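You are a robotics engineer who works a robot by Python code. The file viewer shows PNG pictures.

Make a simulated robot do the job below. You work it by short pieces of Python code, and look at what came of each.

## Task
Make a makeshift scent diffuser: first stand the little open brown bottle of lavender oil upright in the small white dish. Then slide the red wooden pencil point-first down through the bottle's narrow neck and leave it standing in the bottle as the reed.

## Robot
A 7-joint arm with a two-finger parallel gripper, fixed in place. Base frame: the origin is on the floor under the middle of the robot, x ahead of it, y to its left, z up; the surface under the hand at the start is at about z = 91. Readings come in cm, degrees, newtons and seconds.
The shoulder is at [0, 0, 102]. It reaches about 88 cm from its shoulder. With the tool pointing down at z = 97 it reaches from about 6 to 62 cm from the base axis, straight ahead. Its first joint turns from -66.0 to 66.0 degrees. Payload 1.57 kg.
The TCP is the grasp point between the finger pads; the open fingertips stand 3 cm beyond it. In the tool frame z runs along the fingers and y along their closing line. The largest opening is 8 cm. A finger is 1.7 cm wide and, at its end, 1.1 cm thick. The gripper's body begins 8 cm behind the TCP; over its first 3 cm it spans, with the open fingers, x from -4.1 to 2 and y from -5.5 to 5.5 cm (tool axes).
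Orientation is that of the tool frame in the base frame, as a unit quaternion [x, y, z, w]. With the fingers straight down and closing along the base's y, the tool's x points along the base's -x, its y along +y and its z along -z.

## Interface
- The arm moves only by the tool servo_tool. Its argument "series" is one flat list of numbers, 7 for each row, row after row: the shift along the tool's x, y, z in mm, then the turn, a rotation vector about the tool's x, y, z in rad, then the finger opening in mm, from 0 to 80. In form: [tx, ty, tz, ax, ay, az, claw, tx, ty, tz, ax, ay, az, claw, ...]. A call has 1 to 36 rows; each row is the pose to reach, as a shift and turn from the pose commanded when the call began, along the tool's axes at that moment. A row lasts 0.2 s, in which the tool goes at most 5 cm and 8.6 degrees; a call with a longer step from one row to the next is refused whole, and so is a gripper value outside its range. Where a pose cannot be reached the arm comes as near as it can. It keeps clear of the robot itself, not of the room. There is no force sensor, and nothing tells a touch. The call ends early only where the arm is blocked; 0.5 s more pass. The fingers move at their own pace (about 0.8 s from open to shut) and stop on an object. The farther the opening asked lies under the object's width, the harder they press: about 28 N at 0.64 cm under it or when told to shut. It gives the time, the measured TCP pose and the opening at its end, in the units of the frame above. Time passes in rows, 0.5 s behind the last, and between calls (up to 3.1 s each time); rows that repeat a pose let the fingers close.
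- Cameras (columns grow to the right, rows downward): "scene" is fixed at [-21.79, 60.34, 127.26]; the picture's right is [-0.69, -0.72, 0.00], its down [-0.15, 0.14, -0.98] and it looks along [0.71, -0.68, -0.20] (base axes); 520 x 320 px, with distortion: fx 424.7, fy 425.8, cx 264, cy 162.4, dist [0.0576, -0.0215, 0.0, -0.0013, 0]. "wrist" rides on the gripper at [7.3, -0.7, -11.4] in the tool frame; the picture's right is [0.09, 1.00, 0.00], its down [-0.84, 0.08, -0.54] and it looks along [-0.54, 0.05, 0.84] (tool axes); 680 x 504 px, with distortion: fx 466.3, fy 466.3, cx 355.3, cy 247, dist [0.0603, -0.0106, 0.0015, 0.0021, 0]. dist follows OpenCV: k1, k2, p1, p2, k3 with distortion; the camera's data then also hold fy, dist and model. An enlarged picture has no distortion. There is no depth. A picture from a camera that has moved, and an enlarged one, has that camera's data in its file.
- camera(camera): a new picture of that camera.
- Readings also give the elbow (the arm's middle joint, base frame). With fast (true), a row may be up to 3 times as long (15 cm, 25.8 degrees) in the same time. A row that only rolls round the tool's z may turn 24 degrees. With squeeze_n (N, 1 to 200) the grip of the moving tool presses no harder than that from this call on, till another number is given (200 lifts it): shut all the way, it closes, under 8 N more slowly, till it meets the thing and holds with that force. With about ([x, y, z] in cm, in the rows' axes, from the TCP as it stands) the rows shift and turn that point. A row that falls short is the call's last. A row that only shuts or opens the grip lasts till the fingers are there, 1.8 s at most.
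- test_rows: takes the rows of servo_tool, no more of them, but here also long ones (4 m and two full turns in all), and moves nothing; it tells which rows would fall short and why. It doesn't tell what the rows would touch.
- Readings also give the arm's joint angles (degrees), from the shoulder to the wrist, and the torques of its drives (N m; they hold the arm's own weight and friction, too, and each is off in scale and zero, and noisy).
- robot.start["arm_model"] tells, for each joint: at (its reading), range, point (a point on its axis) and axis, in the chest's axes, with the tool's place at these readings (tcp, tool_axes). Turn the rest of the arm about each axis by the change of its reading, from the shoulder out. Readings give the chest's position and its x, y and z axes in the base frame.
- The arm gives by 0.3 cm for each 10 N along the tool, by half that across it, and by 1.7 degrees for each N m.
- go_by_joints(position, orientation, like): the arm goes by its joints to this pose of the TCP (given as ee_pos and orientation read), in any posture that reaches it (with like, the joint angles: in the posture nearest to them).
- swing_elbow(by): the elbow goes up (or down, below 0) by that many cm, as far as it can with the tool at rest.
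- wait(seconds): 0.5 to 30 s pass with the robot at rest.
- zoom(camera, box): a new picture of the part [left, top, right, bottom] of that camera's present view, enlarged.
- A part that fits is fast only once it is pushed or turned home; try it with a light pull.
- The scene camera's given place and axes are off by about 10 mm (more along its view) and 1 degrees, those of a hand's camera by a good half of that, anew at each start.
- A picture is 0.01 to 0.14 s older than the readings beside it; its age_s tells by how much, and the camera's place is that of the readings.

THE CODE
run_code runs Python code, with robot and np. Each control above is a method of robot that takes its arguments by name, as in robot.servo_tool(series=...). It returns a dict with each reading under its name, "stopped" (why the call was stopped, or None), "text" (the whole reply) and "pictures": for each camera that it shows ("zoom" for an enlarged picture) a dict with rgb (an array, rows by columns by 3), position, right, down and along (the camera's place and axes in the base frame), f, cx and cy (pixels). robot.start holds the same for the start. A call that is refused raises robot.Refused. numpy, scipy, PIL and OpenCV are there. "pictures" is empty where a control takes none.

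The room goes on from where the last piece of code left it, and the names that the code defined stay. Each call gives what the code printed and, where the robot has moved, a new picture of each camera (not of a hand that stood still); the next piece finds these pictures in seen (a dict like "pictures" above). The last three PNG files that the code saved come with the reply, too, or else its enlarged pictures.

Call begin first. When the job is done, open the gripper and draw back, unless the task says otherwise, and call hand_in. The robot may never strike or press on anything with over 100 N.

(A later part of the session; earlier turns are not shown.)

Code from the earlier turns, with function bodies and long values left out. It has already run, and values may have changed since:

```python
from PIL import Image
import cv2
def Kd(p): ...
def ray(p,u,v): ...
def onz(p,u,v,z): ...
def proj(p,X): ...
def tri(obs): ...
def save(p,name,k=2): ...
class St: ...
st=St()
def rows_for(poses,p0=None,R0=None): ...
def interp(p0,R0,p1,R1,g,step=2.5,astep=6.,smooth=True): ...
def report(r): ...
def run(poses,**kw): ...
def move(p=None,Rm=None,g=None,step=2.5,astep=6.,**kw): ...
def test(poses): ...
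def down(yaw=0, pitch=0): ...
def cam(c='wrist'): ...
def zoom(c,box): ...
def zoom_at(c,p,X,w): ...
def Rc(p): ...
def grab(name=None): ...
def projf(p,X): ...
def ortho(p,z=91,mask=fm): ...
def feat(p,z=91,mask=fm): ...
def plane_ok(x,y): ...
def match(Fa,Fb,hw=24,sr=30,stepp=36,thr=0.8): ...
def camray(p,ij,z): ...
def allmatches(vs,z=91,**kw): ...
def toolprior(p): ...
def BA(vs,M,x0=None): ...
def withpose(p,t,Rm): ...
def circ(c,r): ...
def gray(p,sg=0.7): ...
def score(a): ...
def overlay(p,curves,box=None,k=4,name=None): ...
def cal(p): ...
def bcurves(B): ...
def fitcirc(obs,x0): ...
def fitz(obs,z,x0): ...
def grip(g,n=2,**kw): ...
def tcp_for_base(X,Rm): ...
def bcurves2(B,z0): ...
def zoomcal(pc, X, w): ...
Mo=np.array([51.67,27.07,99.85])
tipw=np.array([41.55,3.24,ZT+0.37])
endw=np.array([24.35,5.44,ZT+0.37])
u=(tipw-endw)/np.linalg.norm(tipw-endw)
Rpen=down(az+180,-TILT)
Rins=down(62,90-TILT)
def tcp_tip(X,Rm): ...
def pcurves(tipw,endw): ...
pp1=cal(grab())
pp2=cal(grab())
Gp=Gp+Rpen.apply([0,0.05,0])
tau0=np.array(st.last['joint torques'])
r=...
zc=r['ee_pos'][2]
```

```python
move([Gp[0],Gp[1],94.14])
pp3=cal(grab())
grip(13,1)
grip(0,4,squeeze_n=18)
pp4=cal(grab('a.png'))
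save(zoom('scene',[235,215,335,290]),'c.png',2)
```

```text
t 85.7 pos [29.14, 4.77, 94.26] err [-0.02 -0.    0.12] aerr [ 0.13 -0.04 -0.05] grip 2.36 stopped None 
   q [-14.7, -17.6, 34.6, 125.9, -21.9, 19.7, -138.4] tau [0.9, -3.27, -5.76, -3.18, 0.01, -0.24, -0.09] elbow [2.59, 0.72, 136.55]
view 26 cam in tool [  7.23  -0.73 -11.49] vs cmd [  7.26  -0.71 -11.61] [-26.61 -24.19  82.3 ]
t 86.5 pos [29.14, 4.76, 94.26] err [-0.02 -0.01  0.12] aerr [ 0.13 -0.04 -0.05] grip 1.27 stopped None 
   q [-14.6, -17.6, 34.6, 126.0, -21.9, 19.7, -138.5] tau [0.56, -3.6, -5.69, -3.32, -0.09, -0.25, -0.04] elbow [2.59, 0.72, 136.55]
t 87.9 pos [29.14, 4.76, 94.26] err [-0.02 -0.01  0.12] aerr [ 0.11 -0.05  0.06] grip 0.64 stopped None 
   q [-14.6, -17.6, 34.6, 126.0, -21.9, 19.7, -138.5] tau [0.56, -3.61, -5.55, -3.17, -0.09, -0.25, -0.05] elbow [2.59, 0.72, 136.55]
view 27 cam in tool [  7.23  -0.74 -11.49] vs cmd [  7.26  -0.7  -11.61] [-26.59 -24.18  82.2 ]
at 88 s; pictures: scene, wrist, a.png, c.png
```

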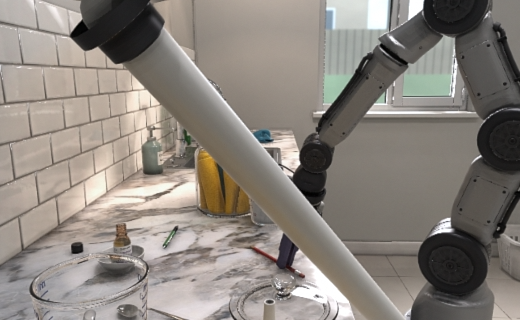

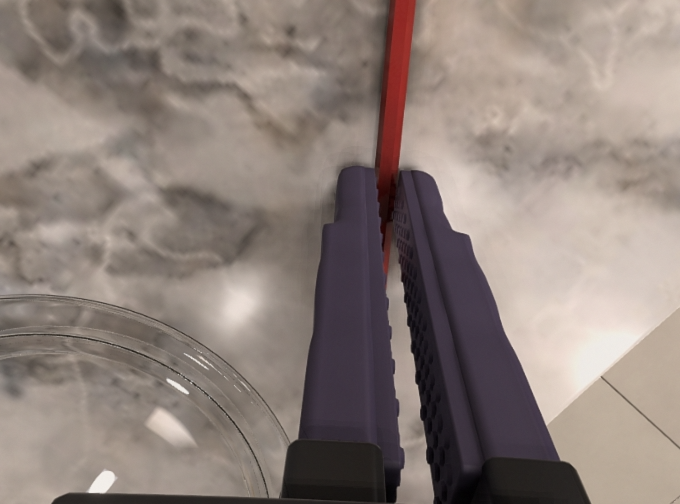

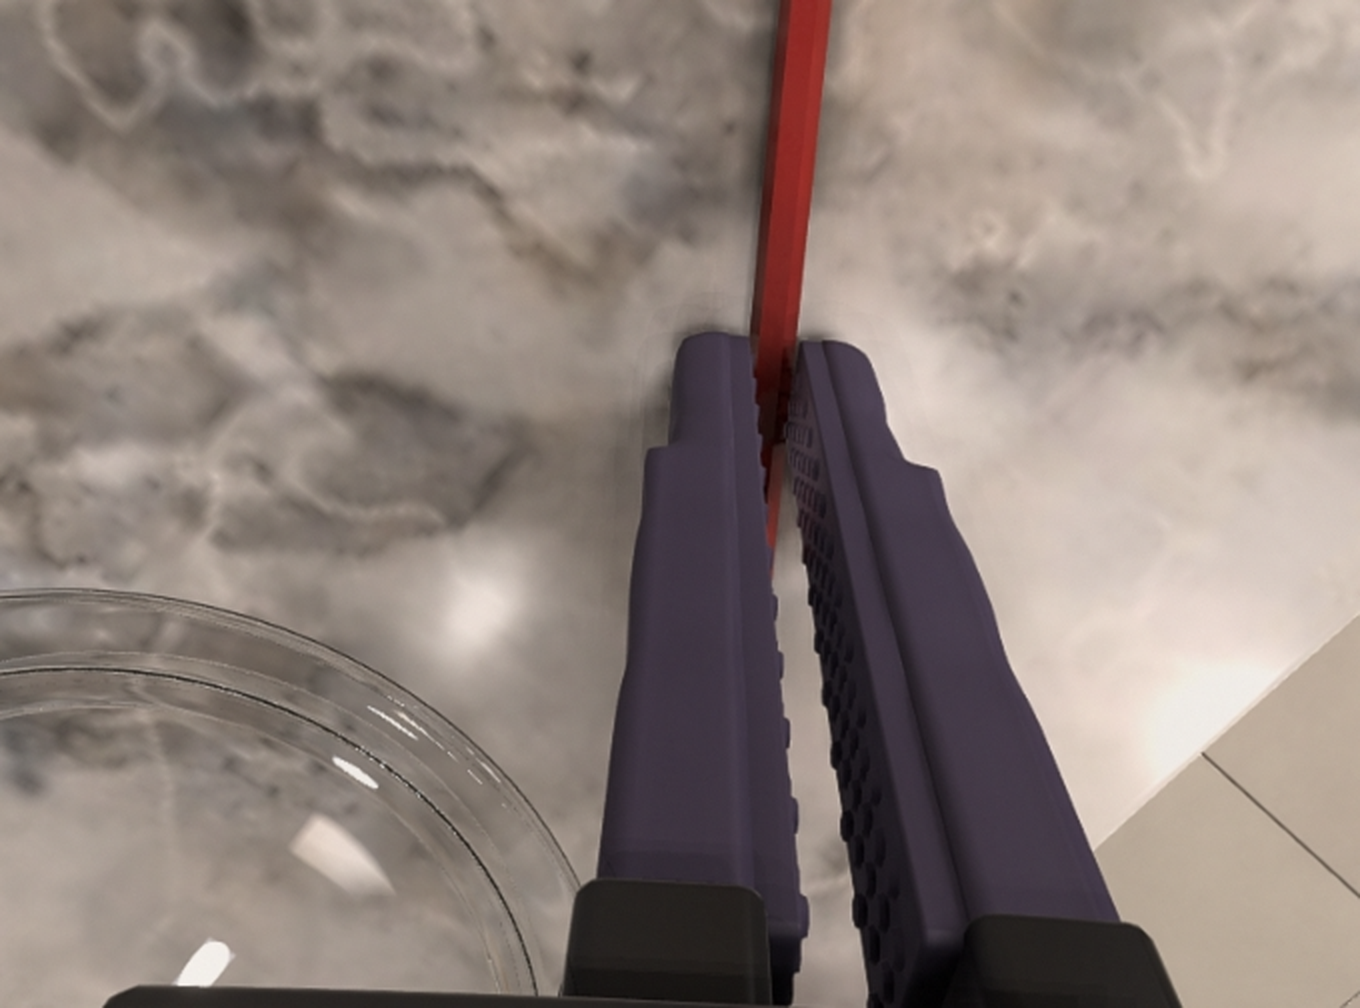

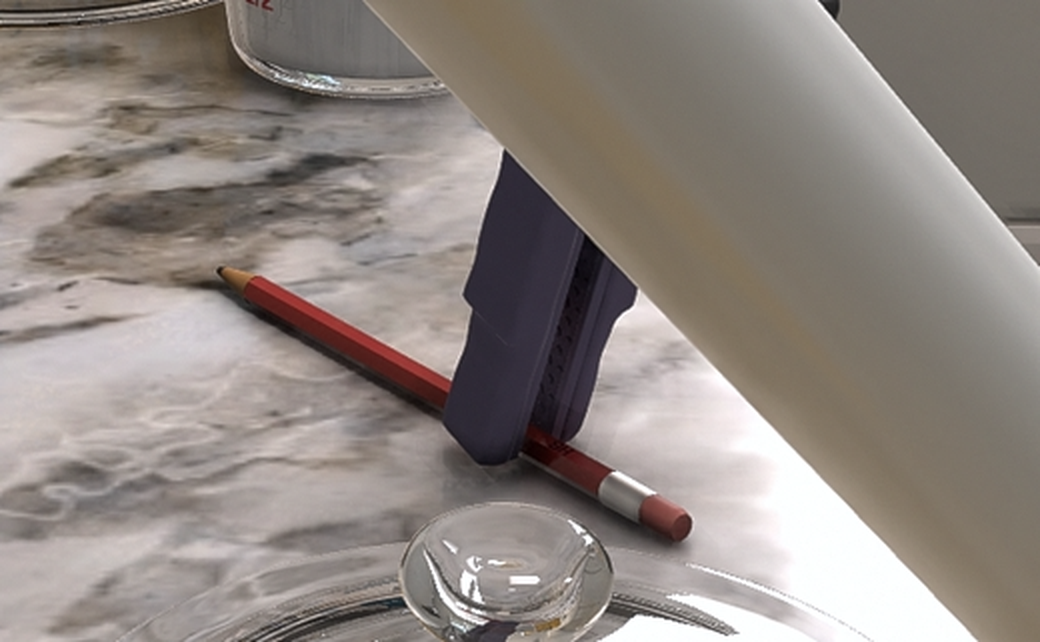

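```python
tip_t=pp4['tR'].inv().apply(tipw-pp4['tt']); u_t=pp4['tR'].inv().apply(u); print(tip_t,u_t)
move(st.p+[0,0,2],step=0.6)
pp5=cal(grab('a.png'))
save(zoom('scene',[235,215,335,290]),'c.png',2)
def redline(p,rows=range(4,160,12)):
    im=p['rgb'].astype(float); out=[]
    for v in rows:
        a=im[v-1:v+2,340:460].mean(0); sc=np.clip(((a[:,0]-a[:,1])/(a[:,0]+a[:,1]+5)-0.18)/0.25,0,1)
        out.append((v,340+(sc*np.arange(120)).sum()/max(sc.sum(),1e-6),sc.sum()))
    return np.array(out)
print(np.c_[redline(pp4),redline(pp5)[:,1:]])
```

```text
[10.85 -0.03  6.83] [ 0.94 -0.    0.34]
t 89.4 pos [29.01, 4.81, 96.19] err [-0.15  0.04  0.05] aerr [ 0.13 -0.04 -0.05] grip 0.64 stopped None 
   q [-14.7, -18.3, 30.8, 126.2, -18.3, 23.7, -142.4] tau [0.33, -3.6, -5.09, -3.55, -0.19, -0.37, 0.0] elbow [1.02, 0.13, 137.02]
view 28 cam in tool [  7.32  -0.64 -11.48] vs cmd [  7.2   -0.64 -11.57] [-26.58 -24.21  82.31]
[[  4.   402.86  23.88 403.14  23.15]
 [ 16.   401.91  23.07 401.68  23.32]
 [ 28.   399.95  24.39 400.7   22.71]
 [ 40.   398.92  24.   399.16  23.42]
 [ 52.   398.05  23.31 397.74  23.36]
 [ 64.   396.52  23.69 396.72  23.07]
 [ 76.   395.54  23.13 395.28  23.42]
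 [ 88.   394.37  23.25 394.98  21.53]
 [100.   392.93  23.51 393.55  21.64]
 [112.   392.02  22.24 392.36  21.36]
 [124.   391.19  21.29 390.84  21.88]
 [136.   390.21  20.6  389.8   21.55]
 [148.   389.19  20.18 388.46  21.62]]
at 89 s; pictures: scene, wrist, a.png, c.png
```

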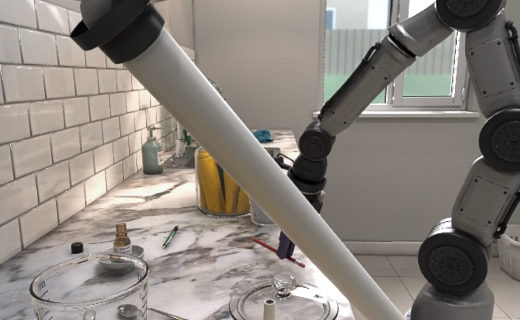

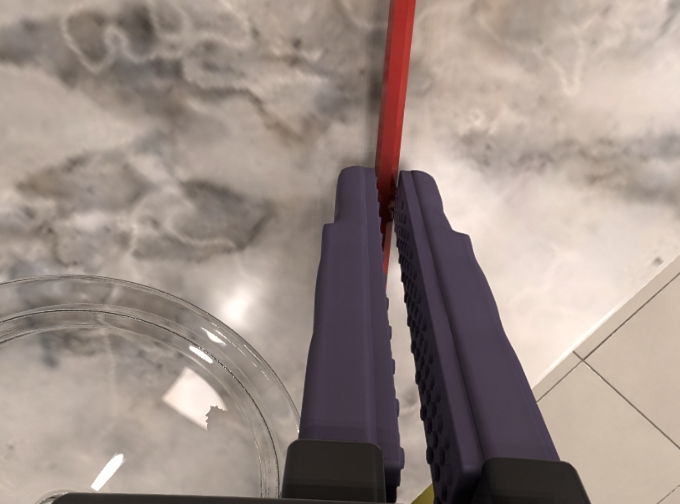

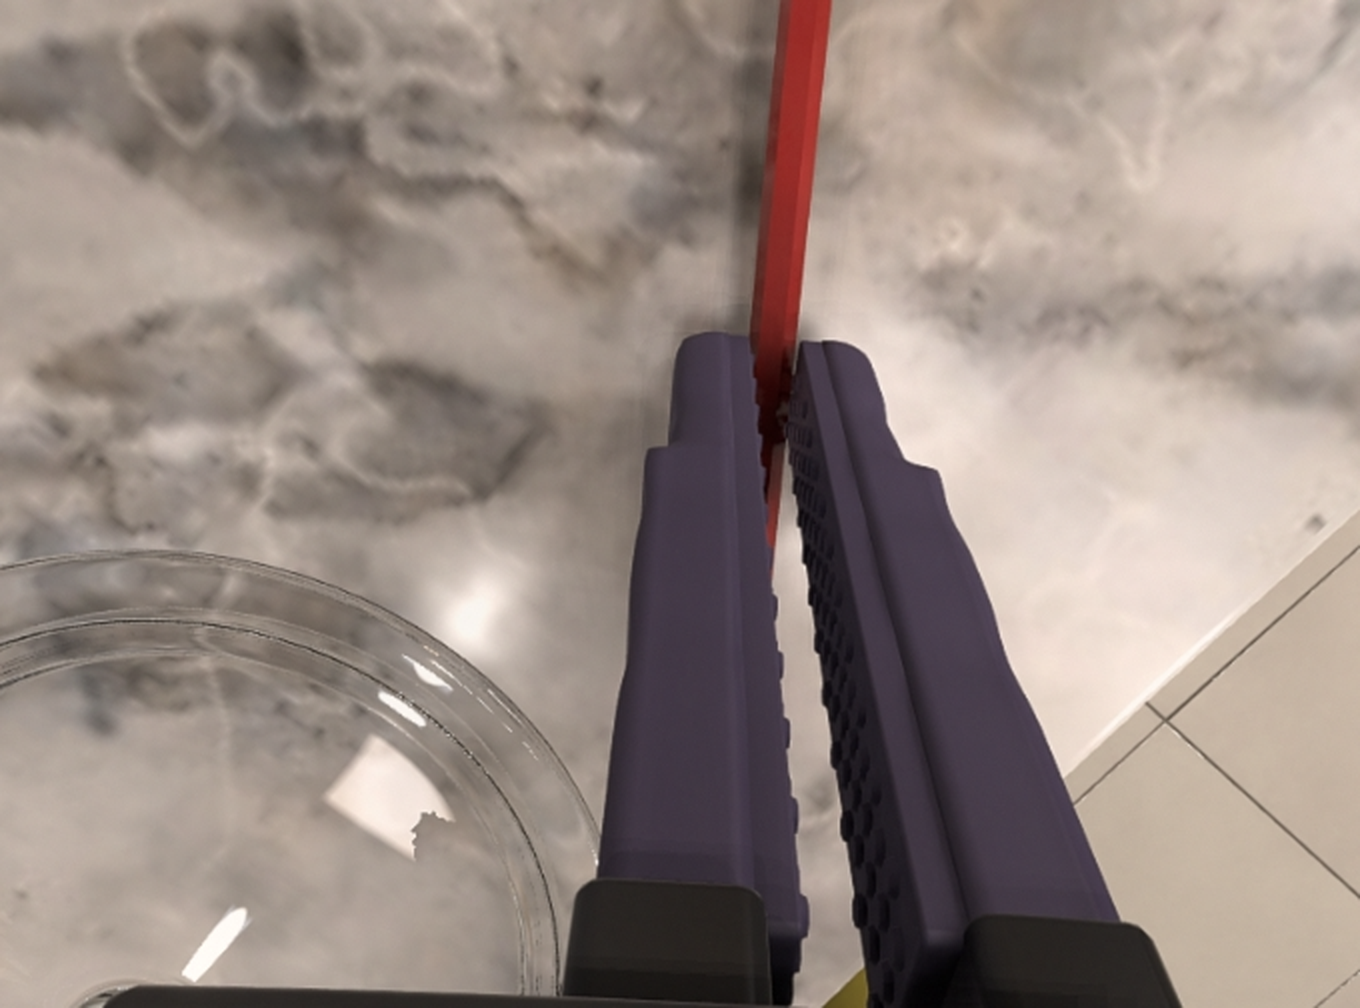

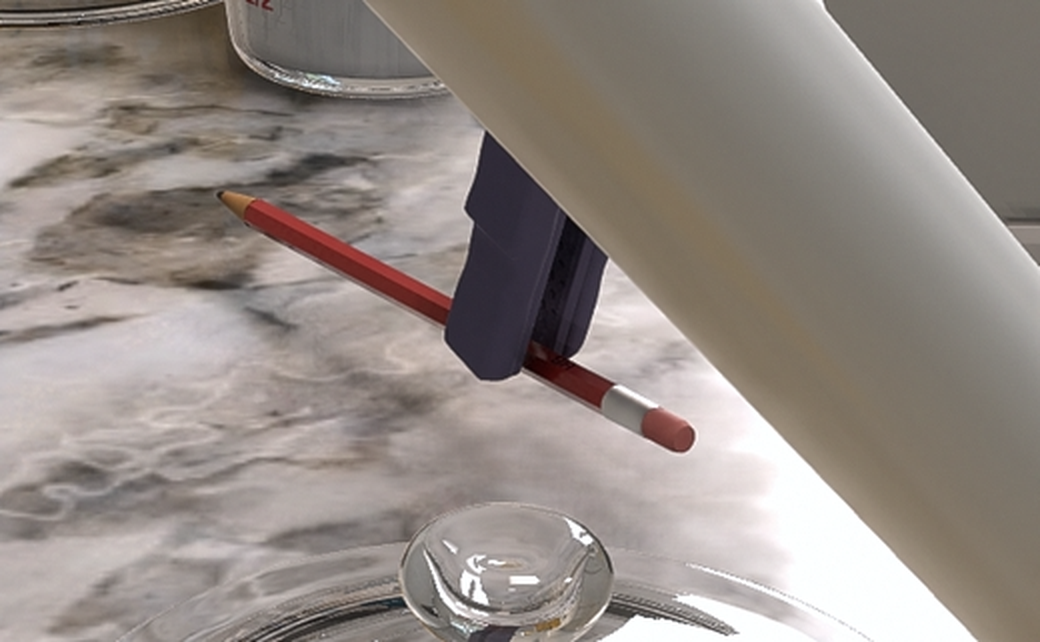

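```python
move(st.p+[3,2,14],step=2)
move([37,12,114],down(115,0),astep=6)
move([39,13,116],down(62,10),astep=6)
h=np.array([np.cos(np.radians(62)),np.sin(np.radians(62)),0])
Stage=Mo-10*h+[0,0,1]
test([(tcp_tip(Stage,Rins),Rins),(tcp_tip(Stage-[0,0,5],Rins),Rins),(tcp_tip(Mo+[0,0,2],Rins),Rins),(tcp_tip(Mo-[0,0,7.5],Rins),Rins)])
print(tcp_tip(Stage,Rins))
```

```text
t 91.9 pos [32.16, 6.8, 110.23] err [-0.    0.03  0.09] aerr [ 0.13 -0.04 -0.05] grip 0.64 stopped None 
   q [-17.3, -15.9, 15.2, 111.0, -10.2, 51.9, -150.3] tau [0.31, -3.39, -5.47, -4.73, -0.2, -0.21, 0.0] elbow [-2.31, -0.63, 138.33]
t 95.1 pos [36.89, 11.97, 114.11] err [-0.11 -0.03  0.11] aerr [-0.03 -0.25 -0.07] grip 0.64 stopped None 
   q [-17.8, 6.8, 8.0, 83.4, 0.2, 81.8, -97.3] tau [0.44, -7.09, -6.17, -4.39, 0.02, -0.11, -0.08] elbow [9.27, 3.03, 137.66]
t 98.1 pos [39.02, 13.13, 115.88] err [ 0.02  0.13 -0.12] aerr [-0.09 -0.09  0.02] grip 0.64 stopped None 
   q [-14.4, 6.3, 7.4, 81.7, 7.7, 78.0, -48.7] tau [0.04, -7.1, -6.6, -4.54, 0.04, -0.01, -0.04] elbow [8.7, 2.33, 137.69]
every row is in reach
[ 45.68  15.87 113.38]
at 98 s; pictures: scene, wrist
```

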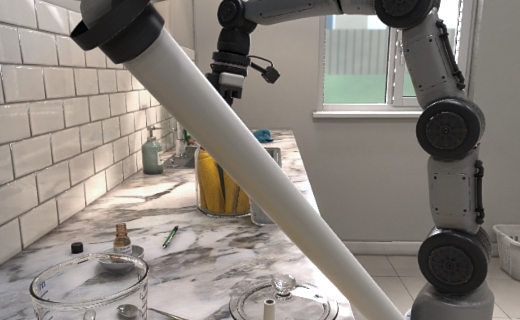

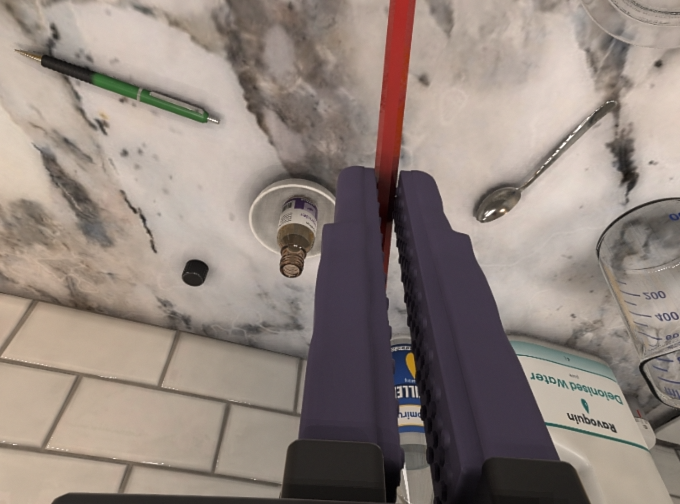

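```python
pq=cal(grab()); print('mouth now',onz(pq,292,270.5,Mo[2]))
move(tcp_tip(Stage+[0,0,2],Rins),Rins,astep=5)
ps1=cal(grab('a.png')); print(np.c_[redline(pp5),redline(ps1)[:,1:]])
save(zoom('scene',[70,120,230,280]),'c.png',2)
```

```text
view 29 cam in tool [  7.3   -0.56 -11.7 ] vs cmd [  7.22  -0.53 -11.55] [-26.55 -24.12  82.16]
mouth now [51.62 27.18 99.85]
t 101.7 pos [45.68, 15.79, 115.38] err [ 0.   -0.08 -0.  ] aerr [ 0.08 -0.07 -0.27] grip 0.64 stopped None 
   q [4.1, -2.3, 27.9, 96.4, 84.1, 59.9, -116.3] tau [0.64, -7.0, -7.28, -4.14, 0.72, 0.49, -0.12] elbow [9.85, -0.9, 135.72]
view 30 cam in tool [  7.17  -0.55 -11.44] vs cmd [  7.21  -0.6  -11.5 ] [-26.7  -24.05  82.25]
[[  4.   403.14  23.15 402.1   23.83]
 [ 16.   401.68  23.32 401.19  23.19]
 [ 28.   400.7   22.71 400.06  23.46]
 [ 40.   399.16  23.42 398.69  23.12]
 [ 52.   397.74  23.36 397.59  22.95]
 [ 64.   396.72  23.07 396.41  22.61]
 [ 76.   395.28  23.42 394.89  23.19]
 [ 88.   394.98  21.53 393.79  22.87]
 [100.   393.55  21.64 392.74  22.42]
 [112.   392.36  21.36 391.6   21.8 ]
 [124.   390.84  21.88 390.3   21.08]
 [136.   389.8   21.55 389.37  20.72]
 [148.   388.46  21.62 388.27  19.99]]
at 102 s; pictures: scene, wrist, a.png, c.png
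```

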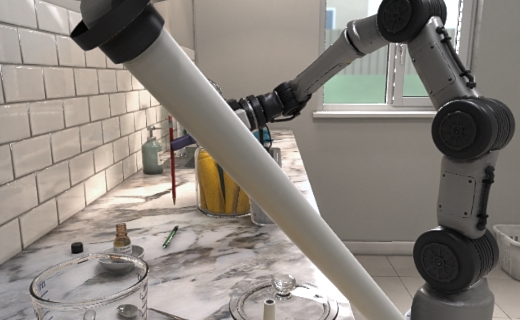

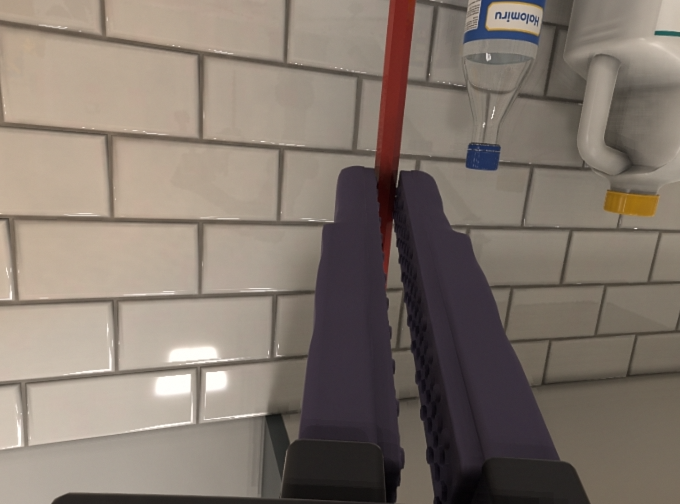

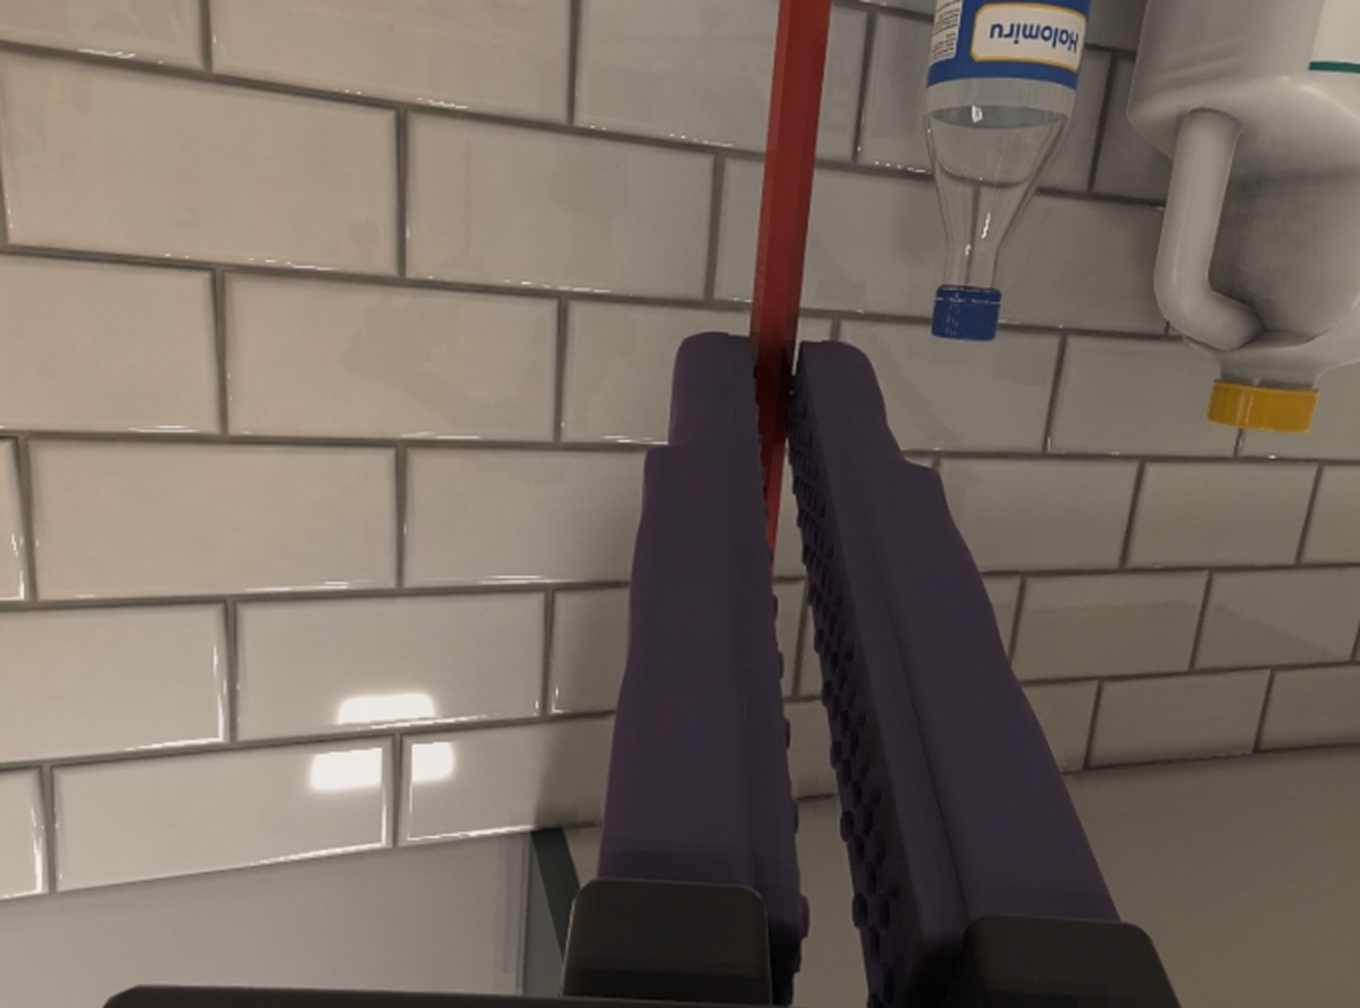

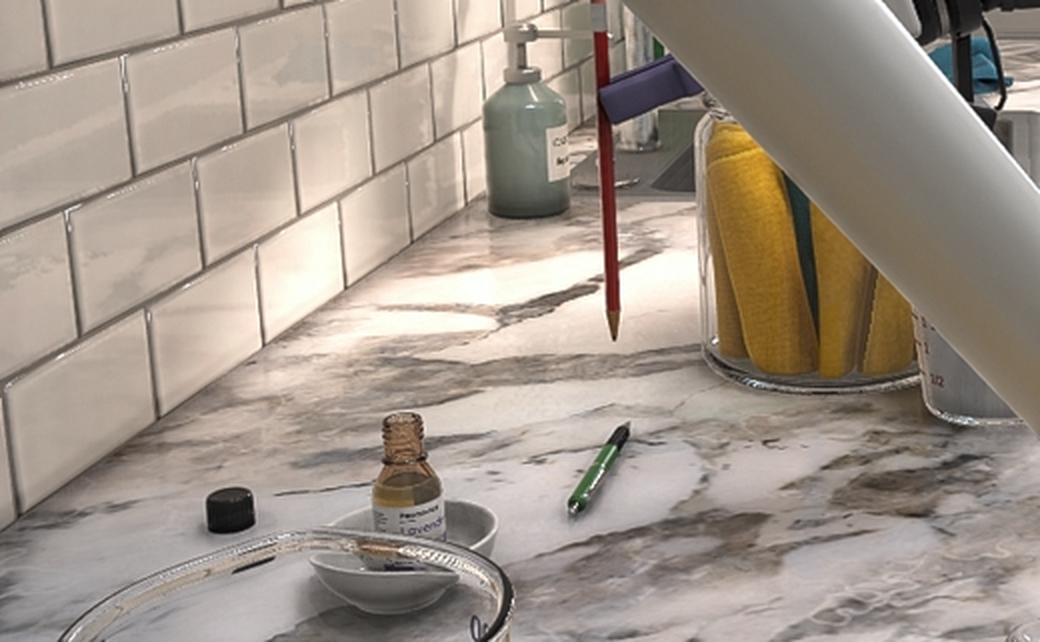

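```python
SB=[95,140,195,240]
def tipshot(box):
    z=zoom('scene',box); return z
zs1=tipshot([145,160,205,220]); T1=(ps1['tt'],ps1['tR'])
move(tcp_tip(Stage-[0,0,5.5],Rins),step=1.5)
ps2=cal(grab()); 
pc=lambda p:[p['tt']+p['tR'].apply(tip_t-np.linspace(0,17,70)[:,None]*u_t)]
overlay(ps2,[circ(Mo,0.9)]+pc(ps2),k=2,name='a.png')
zw=zoom('wrist',[310,0,480,126]); zw=withpose(zw,ps2['position'],Rc(ps2))
overlay(zw,[circ(Mo,0.9),circ(Mo,0.6)]+pc(ps2),k=2,name='b.png')
zs2_=tipshot([145,195,205,255])
Image.fromarray(np.hstack([zs1['rgb'],zs2_['rgb']])).resize((2*(zs1['rgb'].shape[1]+zs2_['rgb'].shape[1]),2*zs1['rgb'].shape[0]),Image.LANCZOS).save('c.png'); print(zs1['rgb'].shape)
```

```text
t 103.6 pos [45.54, 15.82, 107.93] err [-0.14 -0.05  0.05] aerr [ 0.06  0.07 -0.19] grip 0.64 stopped None 
   q [4.0, 0.0, 36.2, 98.3, 91.5, 59.3, -130.8] tau [0.34, -7.92, -7.41, -3.74, 0.64, 0.57, -0.1] elbow [13.09, -0.84, 133.7]
view 31 cam in tool [  7.26  -0.65 -11.43] vs cmd [  7.23  -0.56 -11.56] [-26.74 -24.09  82.32]
(321, 520, 3)
at 104 s; pictures: scene, wrist, a.png, b.png
```

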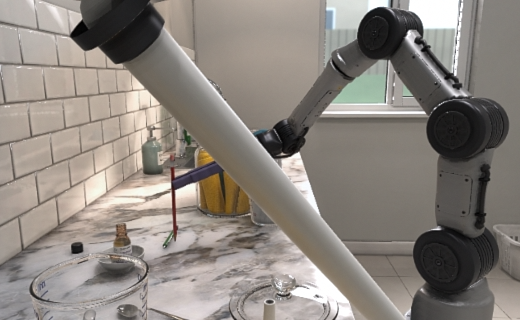

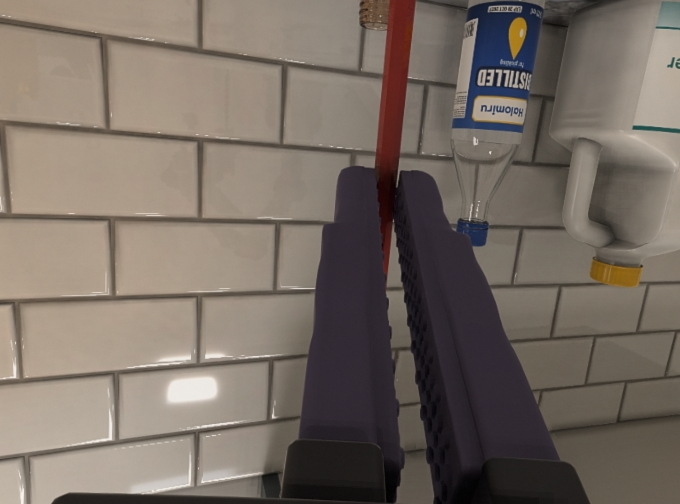

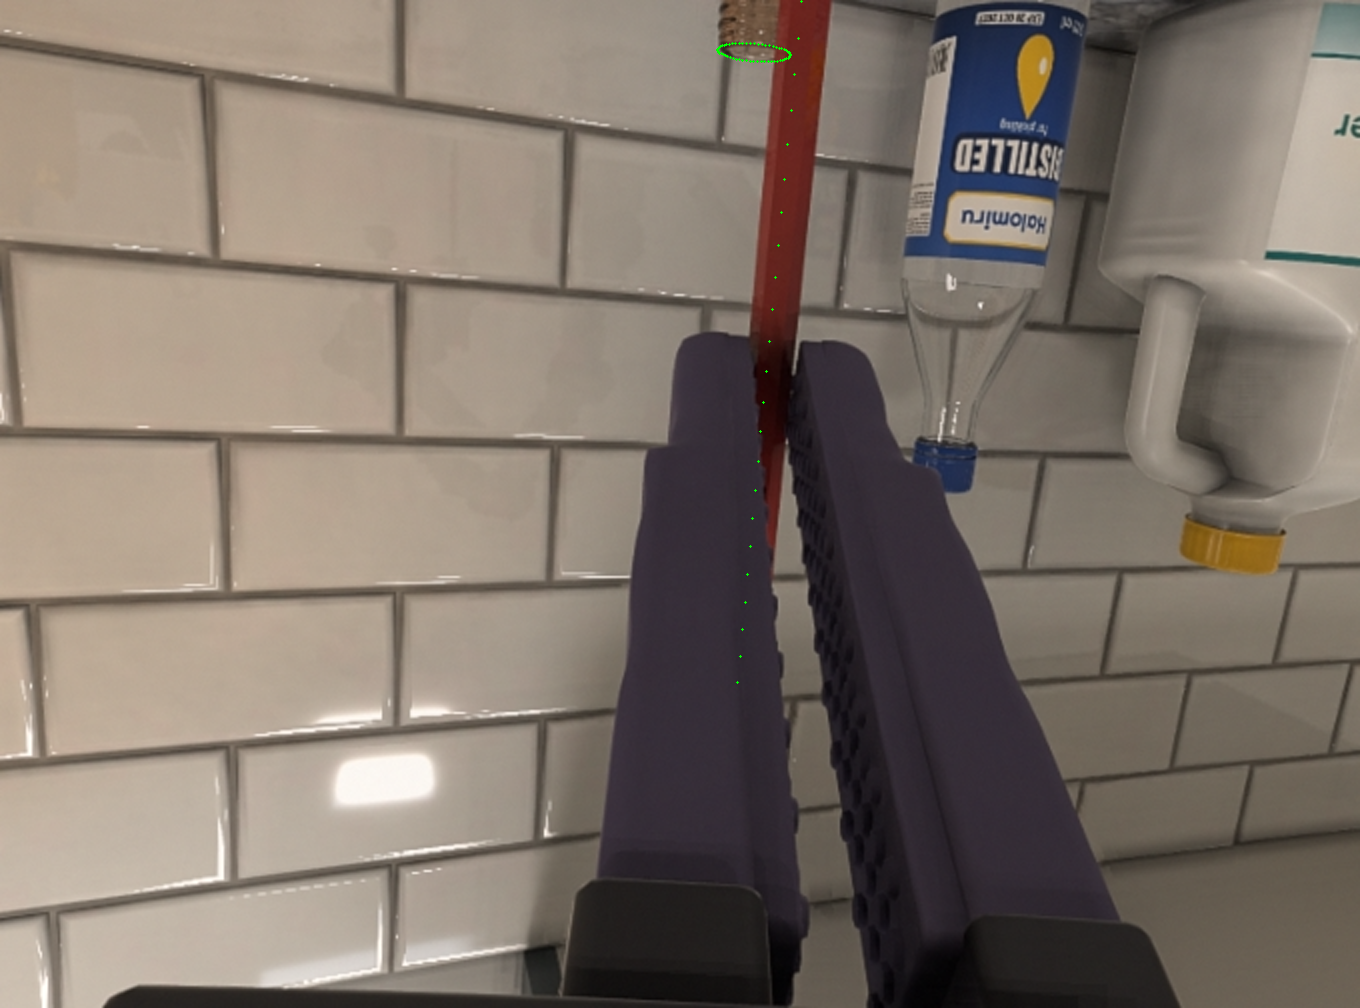

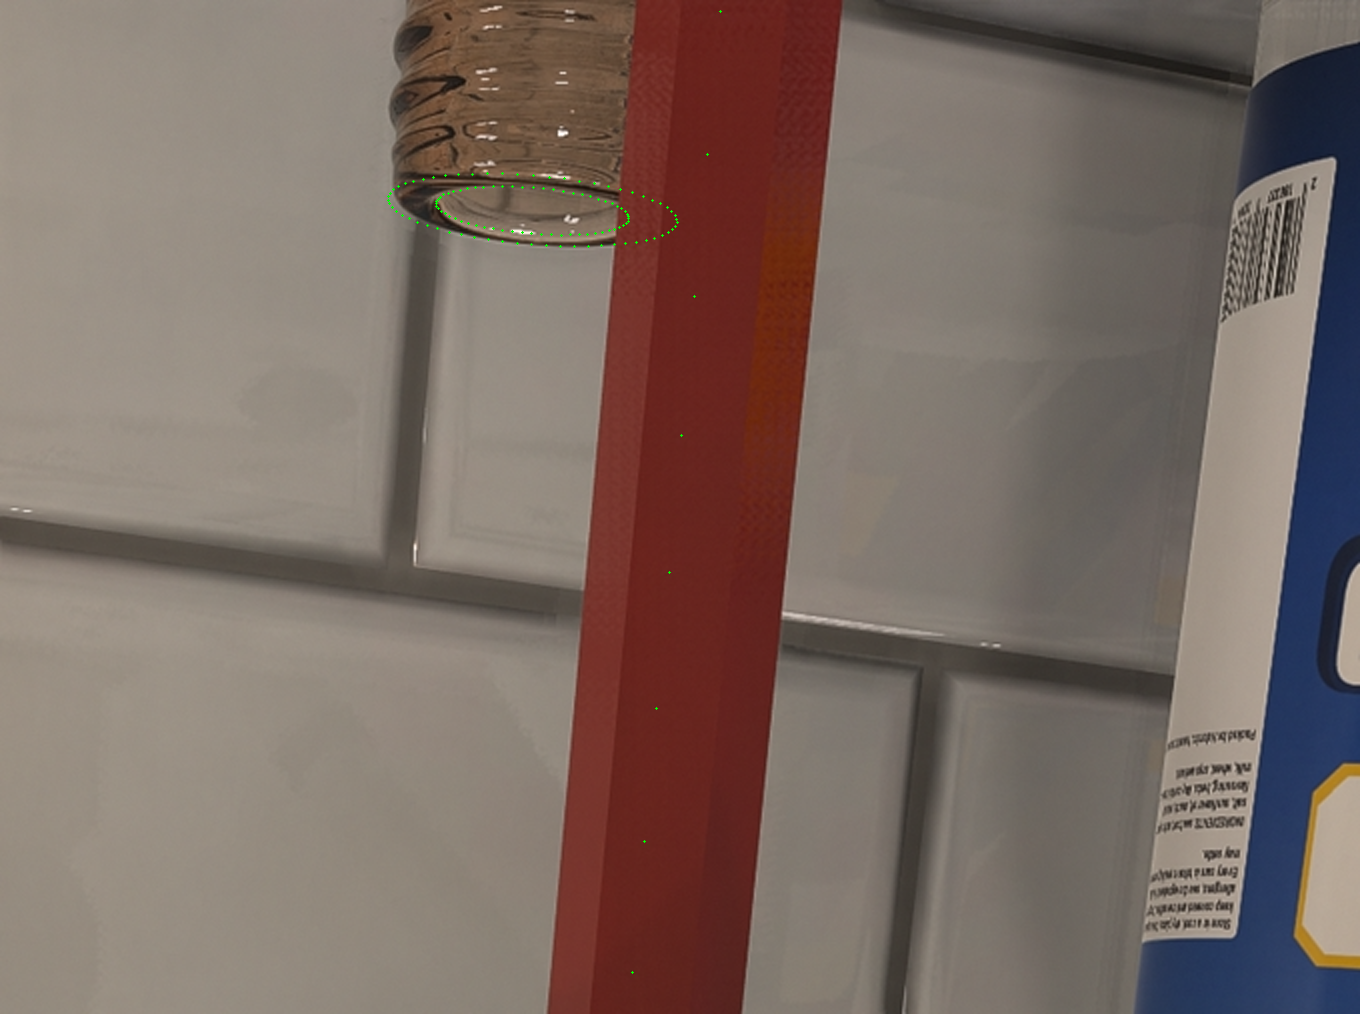

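```python
tip_t=tip_t+[0,0.06,0]
bias=np.array([-0.07,-0.04,0.05])
def tip_cmd(X): return tcp_tip(X,Rins)-bias
def tipnow():
    p=cal(grab()); X=p['tt']+p['tR'].apply(tip_t); print('tip est',X,'rel mouth',X-Mo,'along h',(X-Mo)@h,'lateral',(X-Mo)@np.cross([0,0,1],h),'axis',p['tR'].apply(u_t)*57.3); return p,X
move(tip_cmd(Stage+[0,0,2]),step=2)
move(tip_cmd(Mo+[0,0,3]),step=1.5)
move(tip_cmd(Mo+[0,0,1.2]),step=0.6)
ph1,X1=tipnow()
za=zoom('scene',[78,195,164,248]); save(za,'a.png',2.5)
zb=zoom('scene',[10,115,230,250]); save(zb,'b.png',2.5)
```

```text
t 105.1 pos [45.8, 15.98, 115.42] err [-0.    0.1   0.09] aerr [-0.03  0.05 -0.32] grip 0.64 stopped None 
   q [3.9, -2.6, 28.7, 95.4, 83.9, 59.7, -115.8] tau [0.67, -6.6, -7.41, -4.47, 0.68, 0.5, -0.07] elbow [9.88, -0.72, 135.69]
t 107.6 pos [50.35, 24.68, 115.33] err [-0.15 -0.03 -0.  ] aerr [-0.24  0.03 -0.17] grip 0.64 stopped None 
   q [-8.9, 5.8, 27.1, 85.8, 87.7, 48.9, -111.3] tau [0.32, -8.57, -7.87, -4.82, 0.66, 0.32, -0.1] elbow [13.95, 2.29, 134.15]
t 108.8 pos [50.26, 24.78, 113.63] err [-0.24  0.07  0.1 ] aerr [-0.11 -0.   -0.26] grip 0.64 stopped None 
   q [-8.9, 6.0, 29.2, 86.3, 90.2, 48.8, -115.0] tau [0.39, -8.64, -8.04, -4.33, 0.63, 0.43, -0.08] elbow [14.77, 2.41, 133.69]
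view 32 cam in tool [  7.27  -0.72 -11.51] vs cmd [  7.19  -0.53 -11.58] [-26.49 -24.33  82.31]
tip est [ 51.65  27.16 101.09] rel mouth [-0.02  0.09  1.24] along h 0.0659481508495037 lateral 0.0620555187898703 axis [  0.1   -0.07 -57.3 ]
at 109 s; pictures: scene, wrist, a.png, b.png
```

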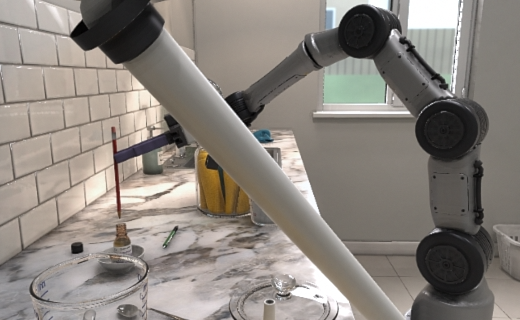

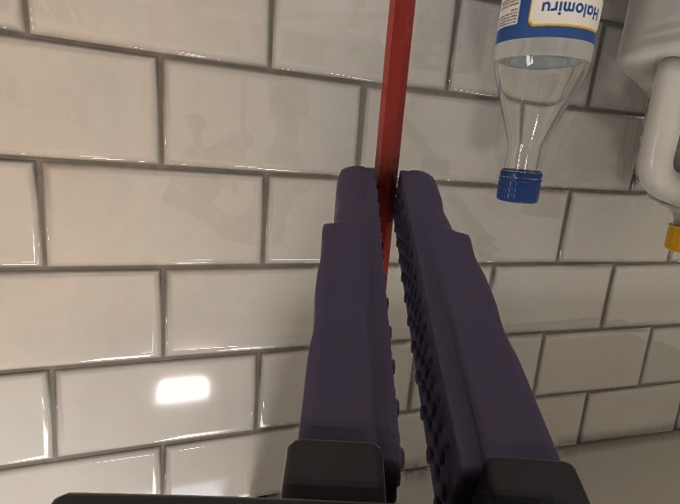

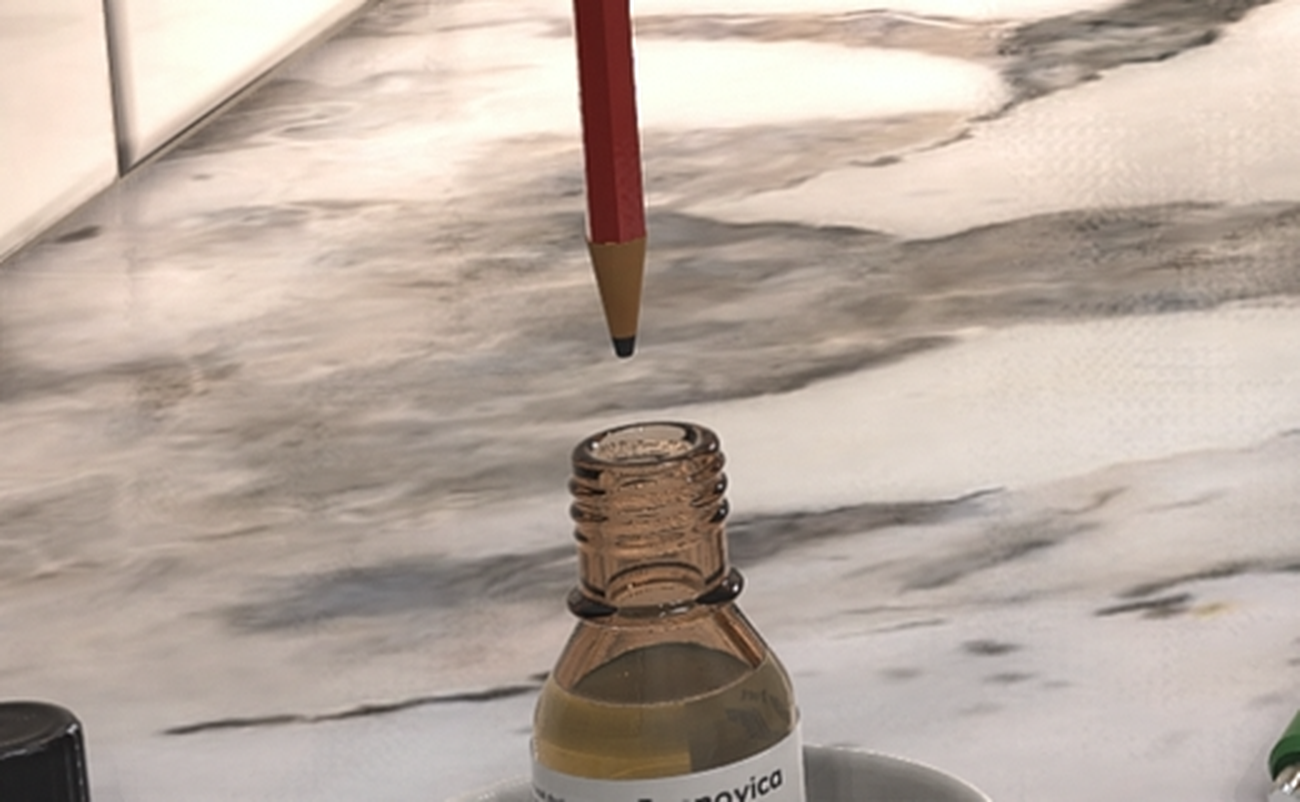

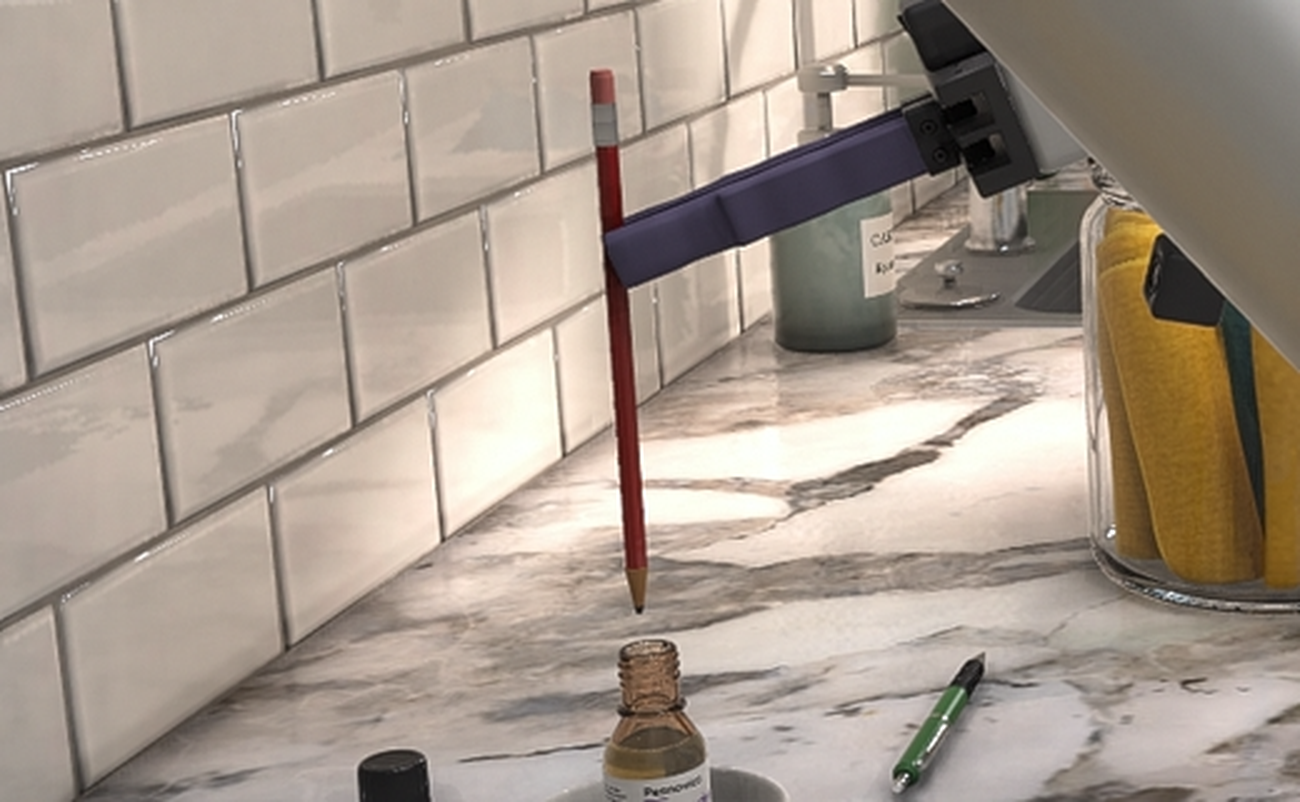

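```python
lat=np.cross([0,0,1],h)
corr=-0.17*h-0.04*lat
move(tip_cmd(Mo+[0,0,0.1])+corr,step=0.4)
ph2,X2=tipnow()
za=zoom('scene',[78,195,164,248]); save(za,'a.png',2.5)
```

```text
t 109.9 pos [50.42, 24.54, 112.41] err [-0.03 -0.   -0.02] aerr [-0.16  0.08 -0.23] grip 0.64 stopped None 
   q [-8.7, 6.1, 30.5, 86.6, 91.5, 49.0, -117.2] tau [0.51, -8.49, -8.19, -4.78, 0.58, 0.4, -0.04] elbow [14.94, 2.25, 133.52]
view 33 cam in tool [  7.13  -0.63 -11.44] vs cmd [  7.14  -0.67 -11.45] [-26.67 -24.25  82.2 ]
tip est [51.71 26.99 99.95] rel mouth [ 0.04 -0.08  0.1 ] along h -0.05420109173932383 lateral -0.07308545963932393 axis [  0.08  -0.1  -57.3 ]
at 110 s; pictures: scene, wrist, a.png
```

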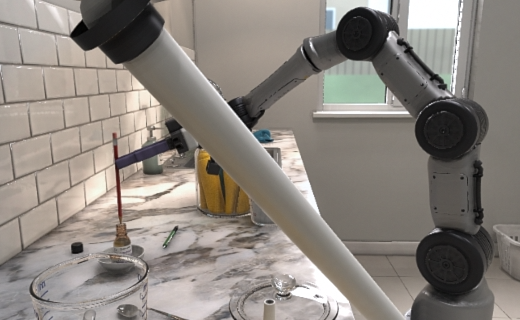

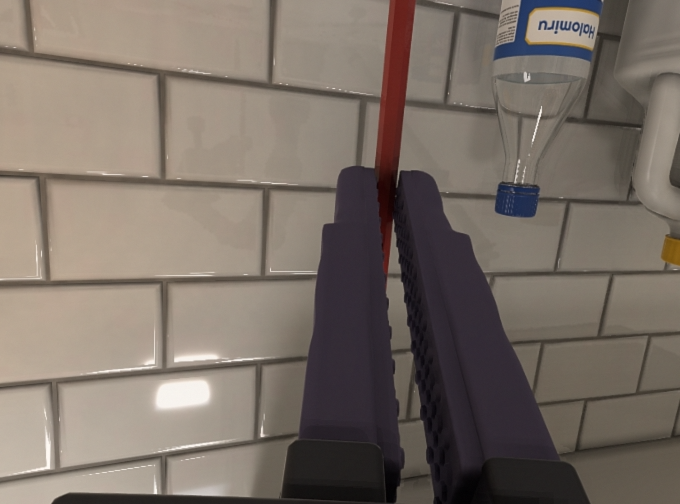

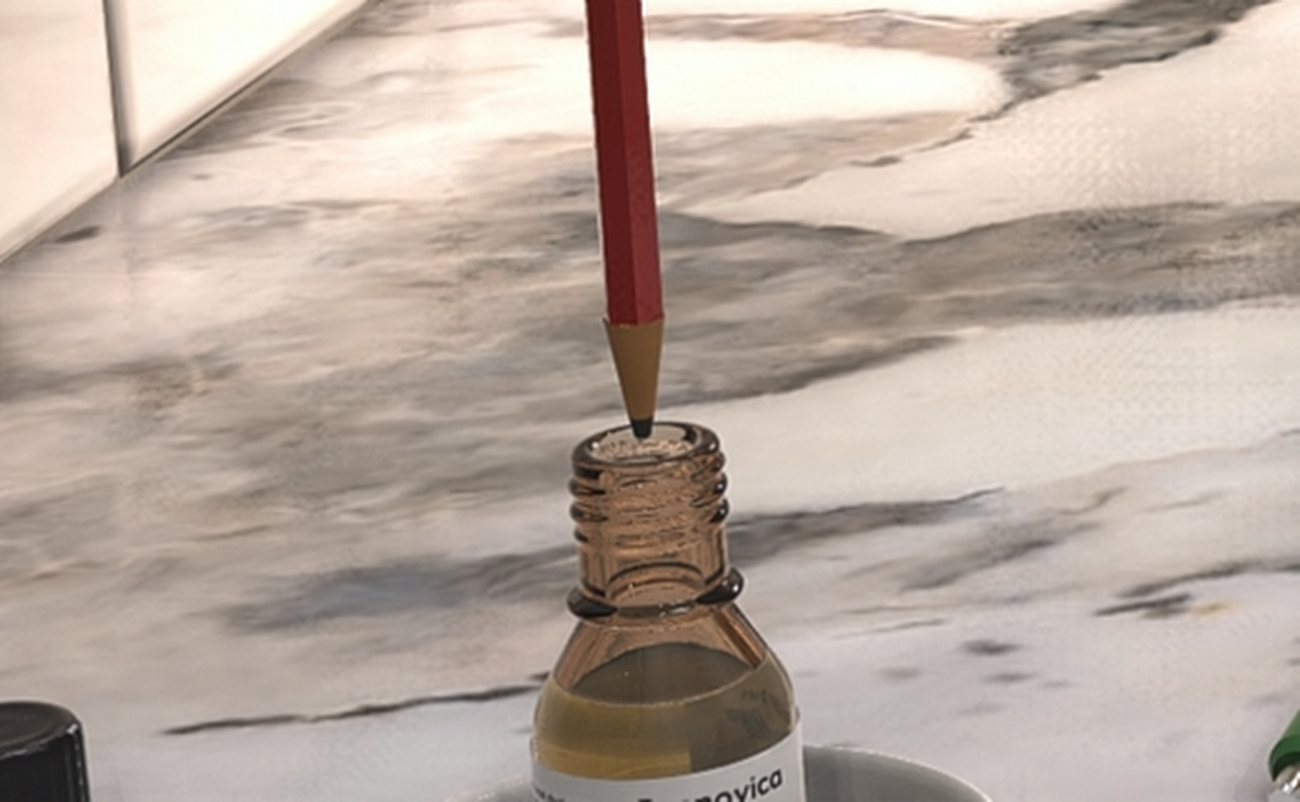

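```python
corr=-0.20*h-0.01*lat
move(tip_cmd(Mo-[0,0,0.8])+corr,step=0.3)
tipnow(); z1=zoom('scene',[78,195,164,248]); save(z1,'a.png',2.5)
def shift(a,b,box=(205,275,330,318)):
    l,t,r_,bt=box
    A=cv2.cvtColor(a['rgb'],cv2.COLOR_RGB2GRAY).astype('f4');Bq=cv2.cvtColor(b['rgb'],cv2.COLOR_RGB2GRAY).astype('f4')
    c=cv2.matchTemplate(Bq[t-12:bt+2,l-15:r_+15],A[t:bt-10,l:r_],cv2.TM_CCOEFF_NORMED); _,mx,_,loc=cv2.minMaxLoc(c); return loc[0]-15,loc[1]-12,mx
sh=shift(za,z1); print(sh)
if abs(sh[0])<=1 and abs(sh[1])<=1:
    move(tip_cmd(Mo-[0,0,2.0])+corr,step=0.3)
    tipnow(); z2=zoom('scene',[78,195,164,248]); save(z2,'b.png',2.5); print(shift(za,z2))
```

```text
t 111.2 pos [50.4, 24.41, 111.48] err [-0.01 -0.12 -0.05] aerr [-0.05 -0.04 -0.18] grip 0.64 stopped None 
   q [-8.6, 6.2, 31.6, 86.8, 92.7, 49.1, -119.1] tau [0.44, -8.6, -8.08, -4.28, 0.6, 0.44, -0.06] elbow [15.4, 2.29, 133.12]
view 34 cam in tool [  7.14  -0.48 -11.41] vs cmd [  7.23  -0.56 -11.49] [-26.6  -24.12  82.19]
tip est [51.65 26.94 99.02] rel mouth [-0.02 -0.13 -0.83] along h -0.12869777689714784 lateral -0.04320069982599359 axis [  0.1   -0.07 -57.3 ]
(0, 0, 0.9995622038841248)
t 112.9 pos [50.36, 24.42, 110.38] err [-0.05 -0.11  0.05] aerr [-0.05 -0.04 -0.18] grip 0.64 stopped None 
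   q [-8.6, 8.4, 29.1, 89.7, 95.0, 49.3, -122.6] tau [0.47, -9.36, -7.76, -4.49, 0.65, 0.56, -0.11] elbow [15.98, 2.24, 133.34]
view 35 cam in tool [  7.18  -0.56 -11.32] vs cmd [  7.18  -0.6  -11.45] [-26.56 -24.15  82.15]
tip est [51.66 26.95 97.86] rel mouth [-0.01 -0.12 -1.99] along h -0.11344781257112682 lateral -0.04921016315662773 axis [  0.11  -0.08 -57.3 ]
(0, 0, 0.9993093609809875)
at 113 s; pictures: scene, wrist, a.png, b.png
```

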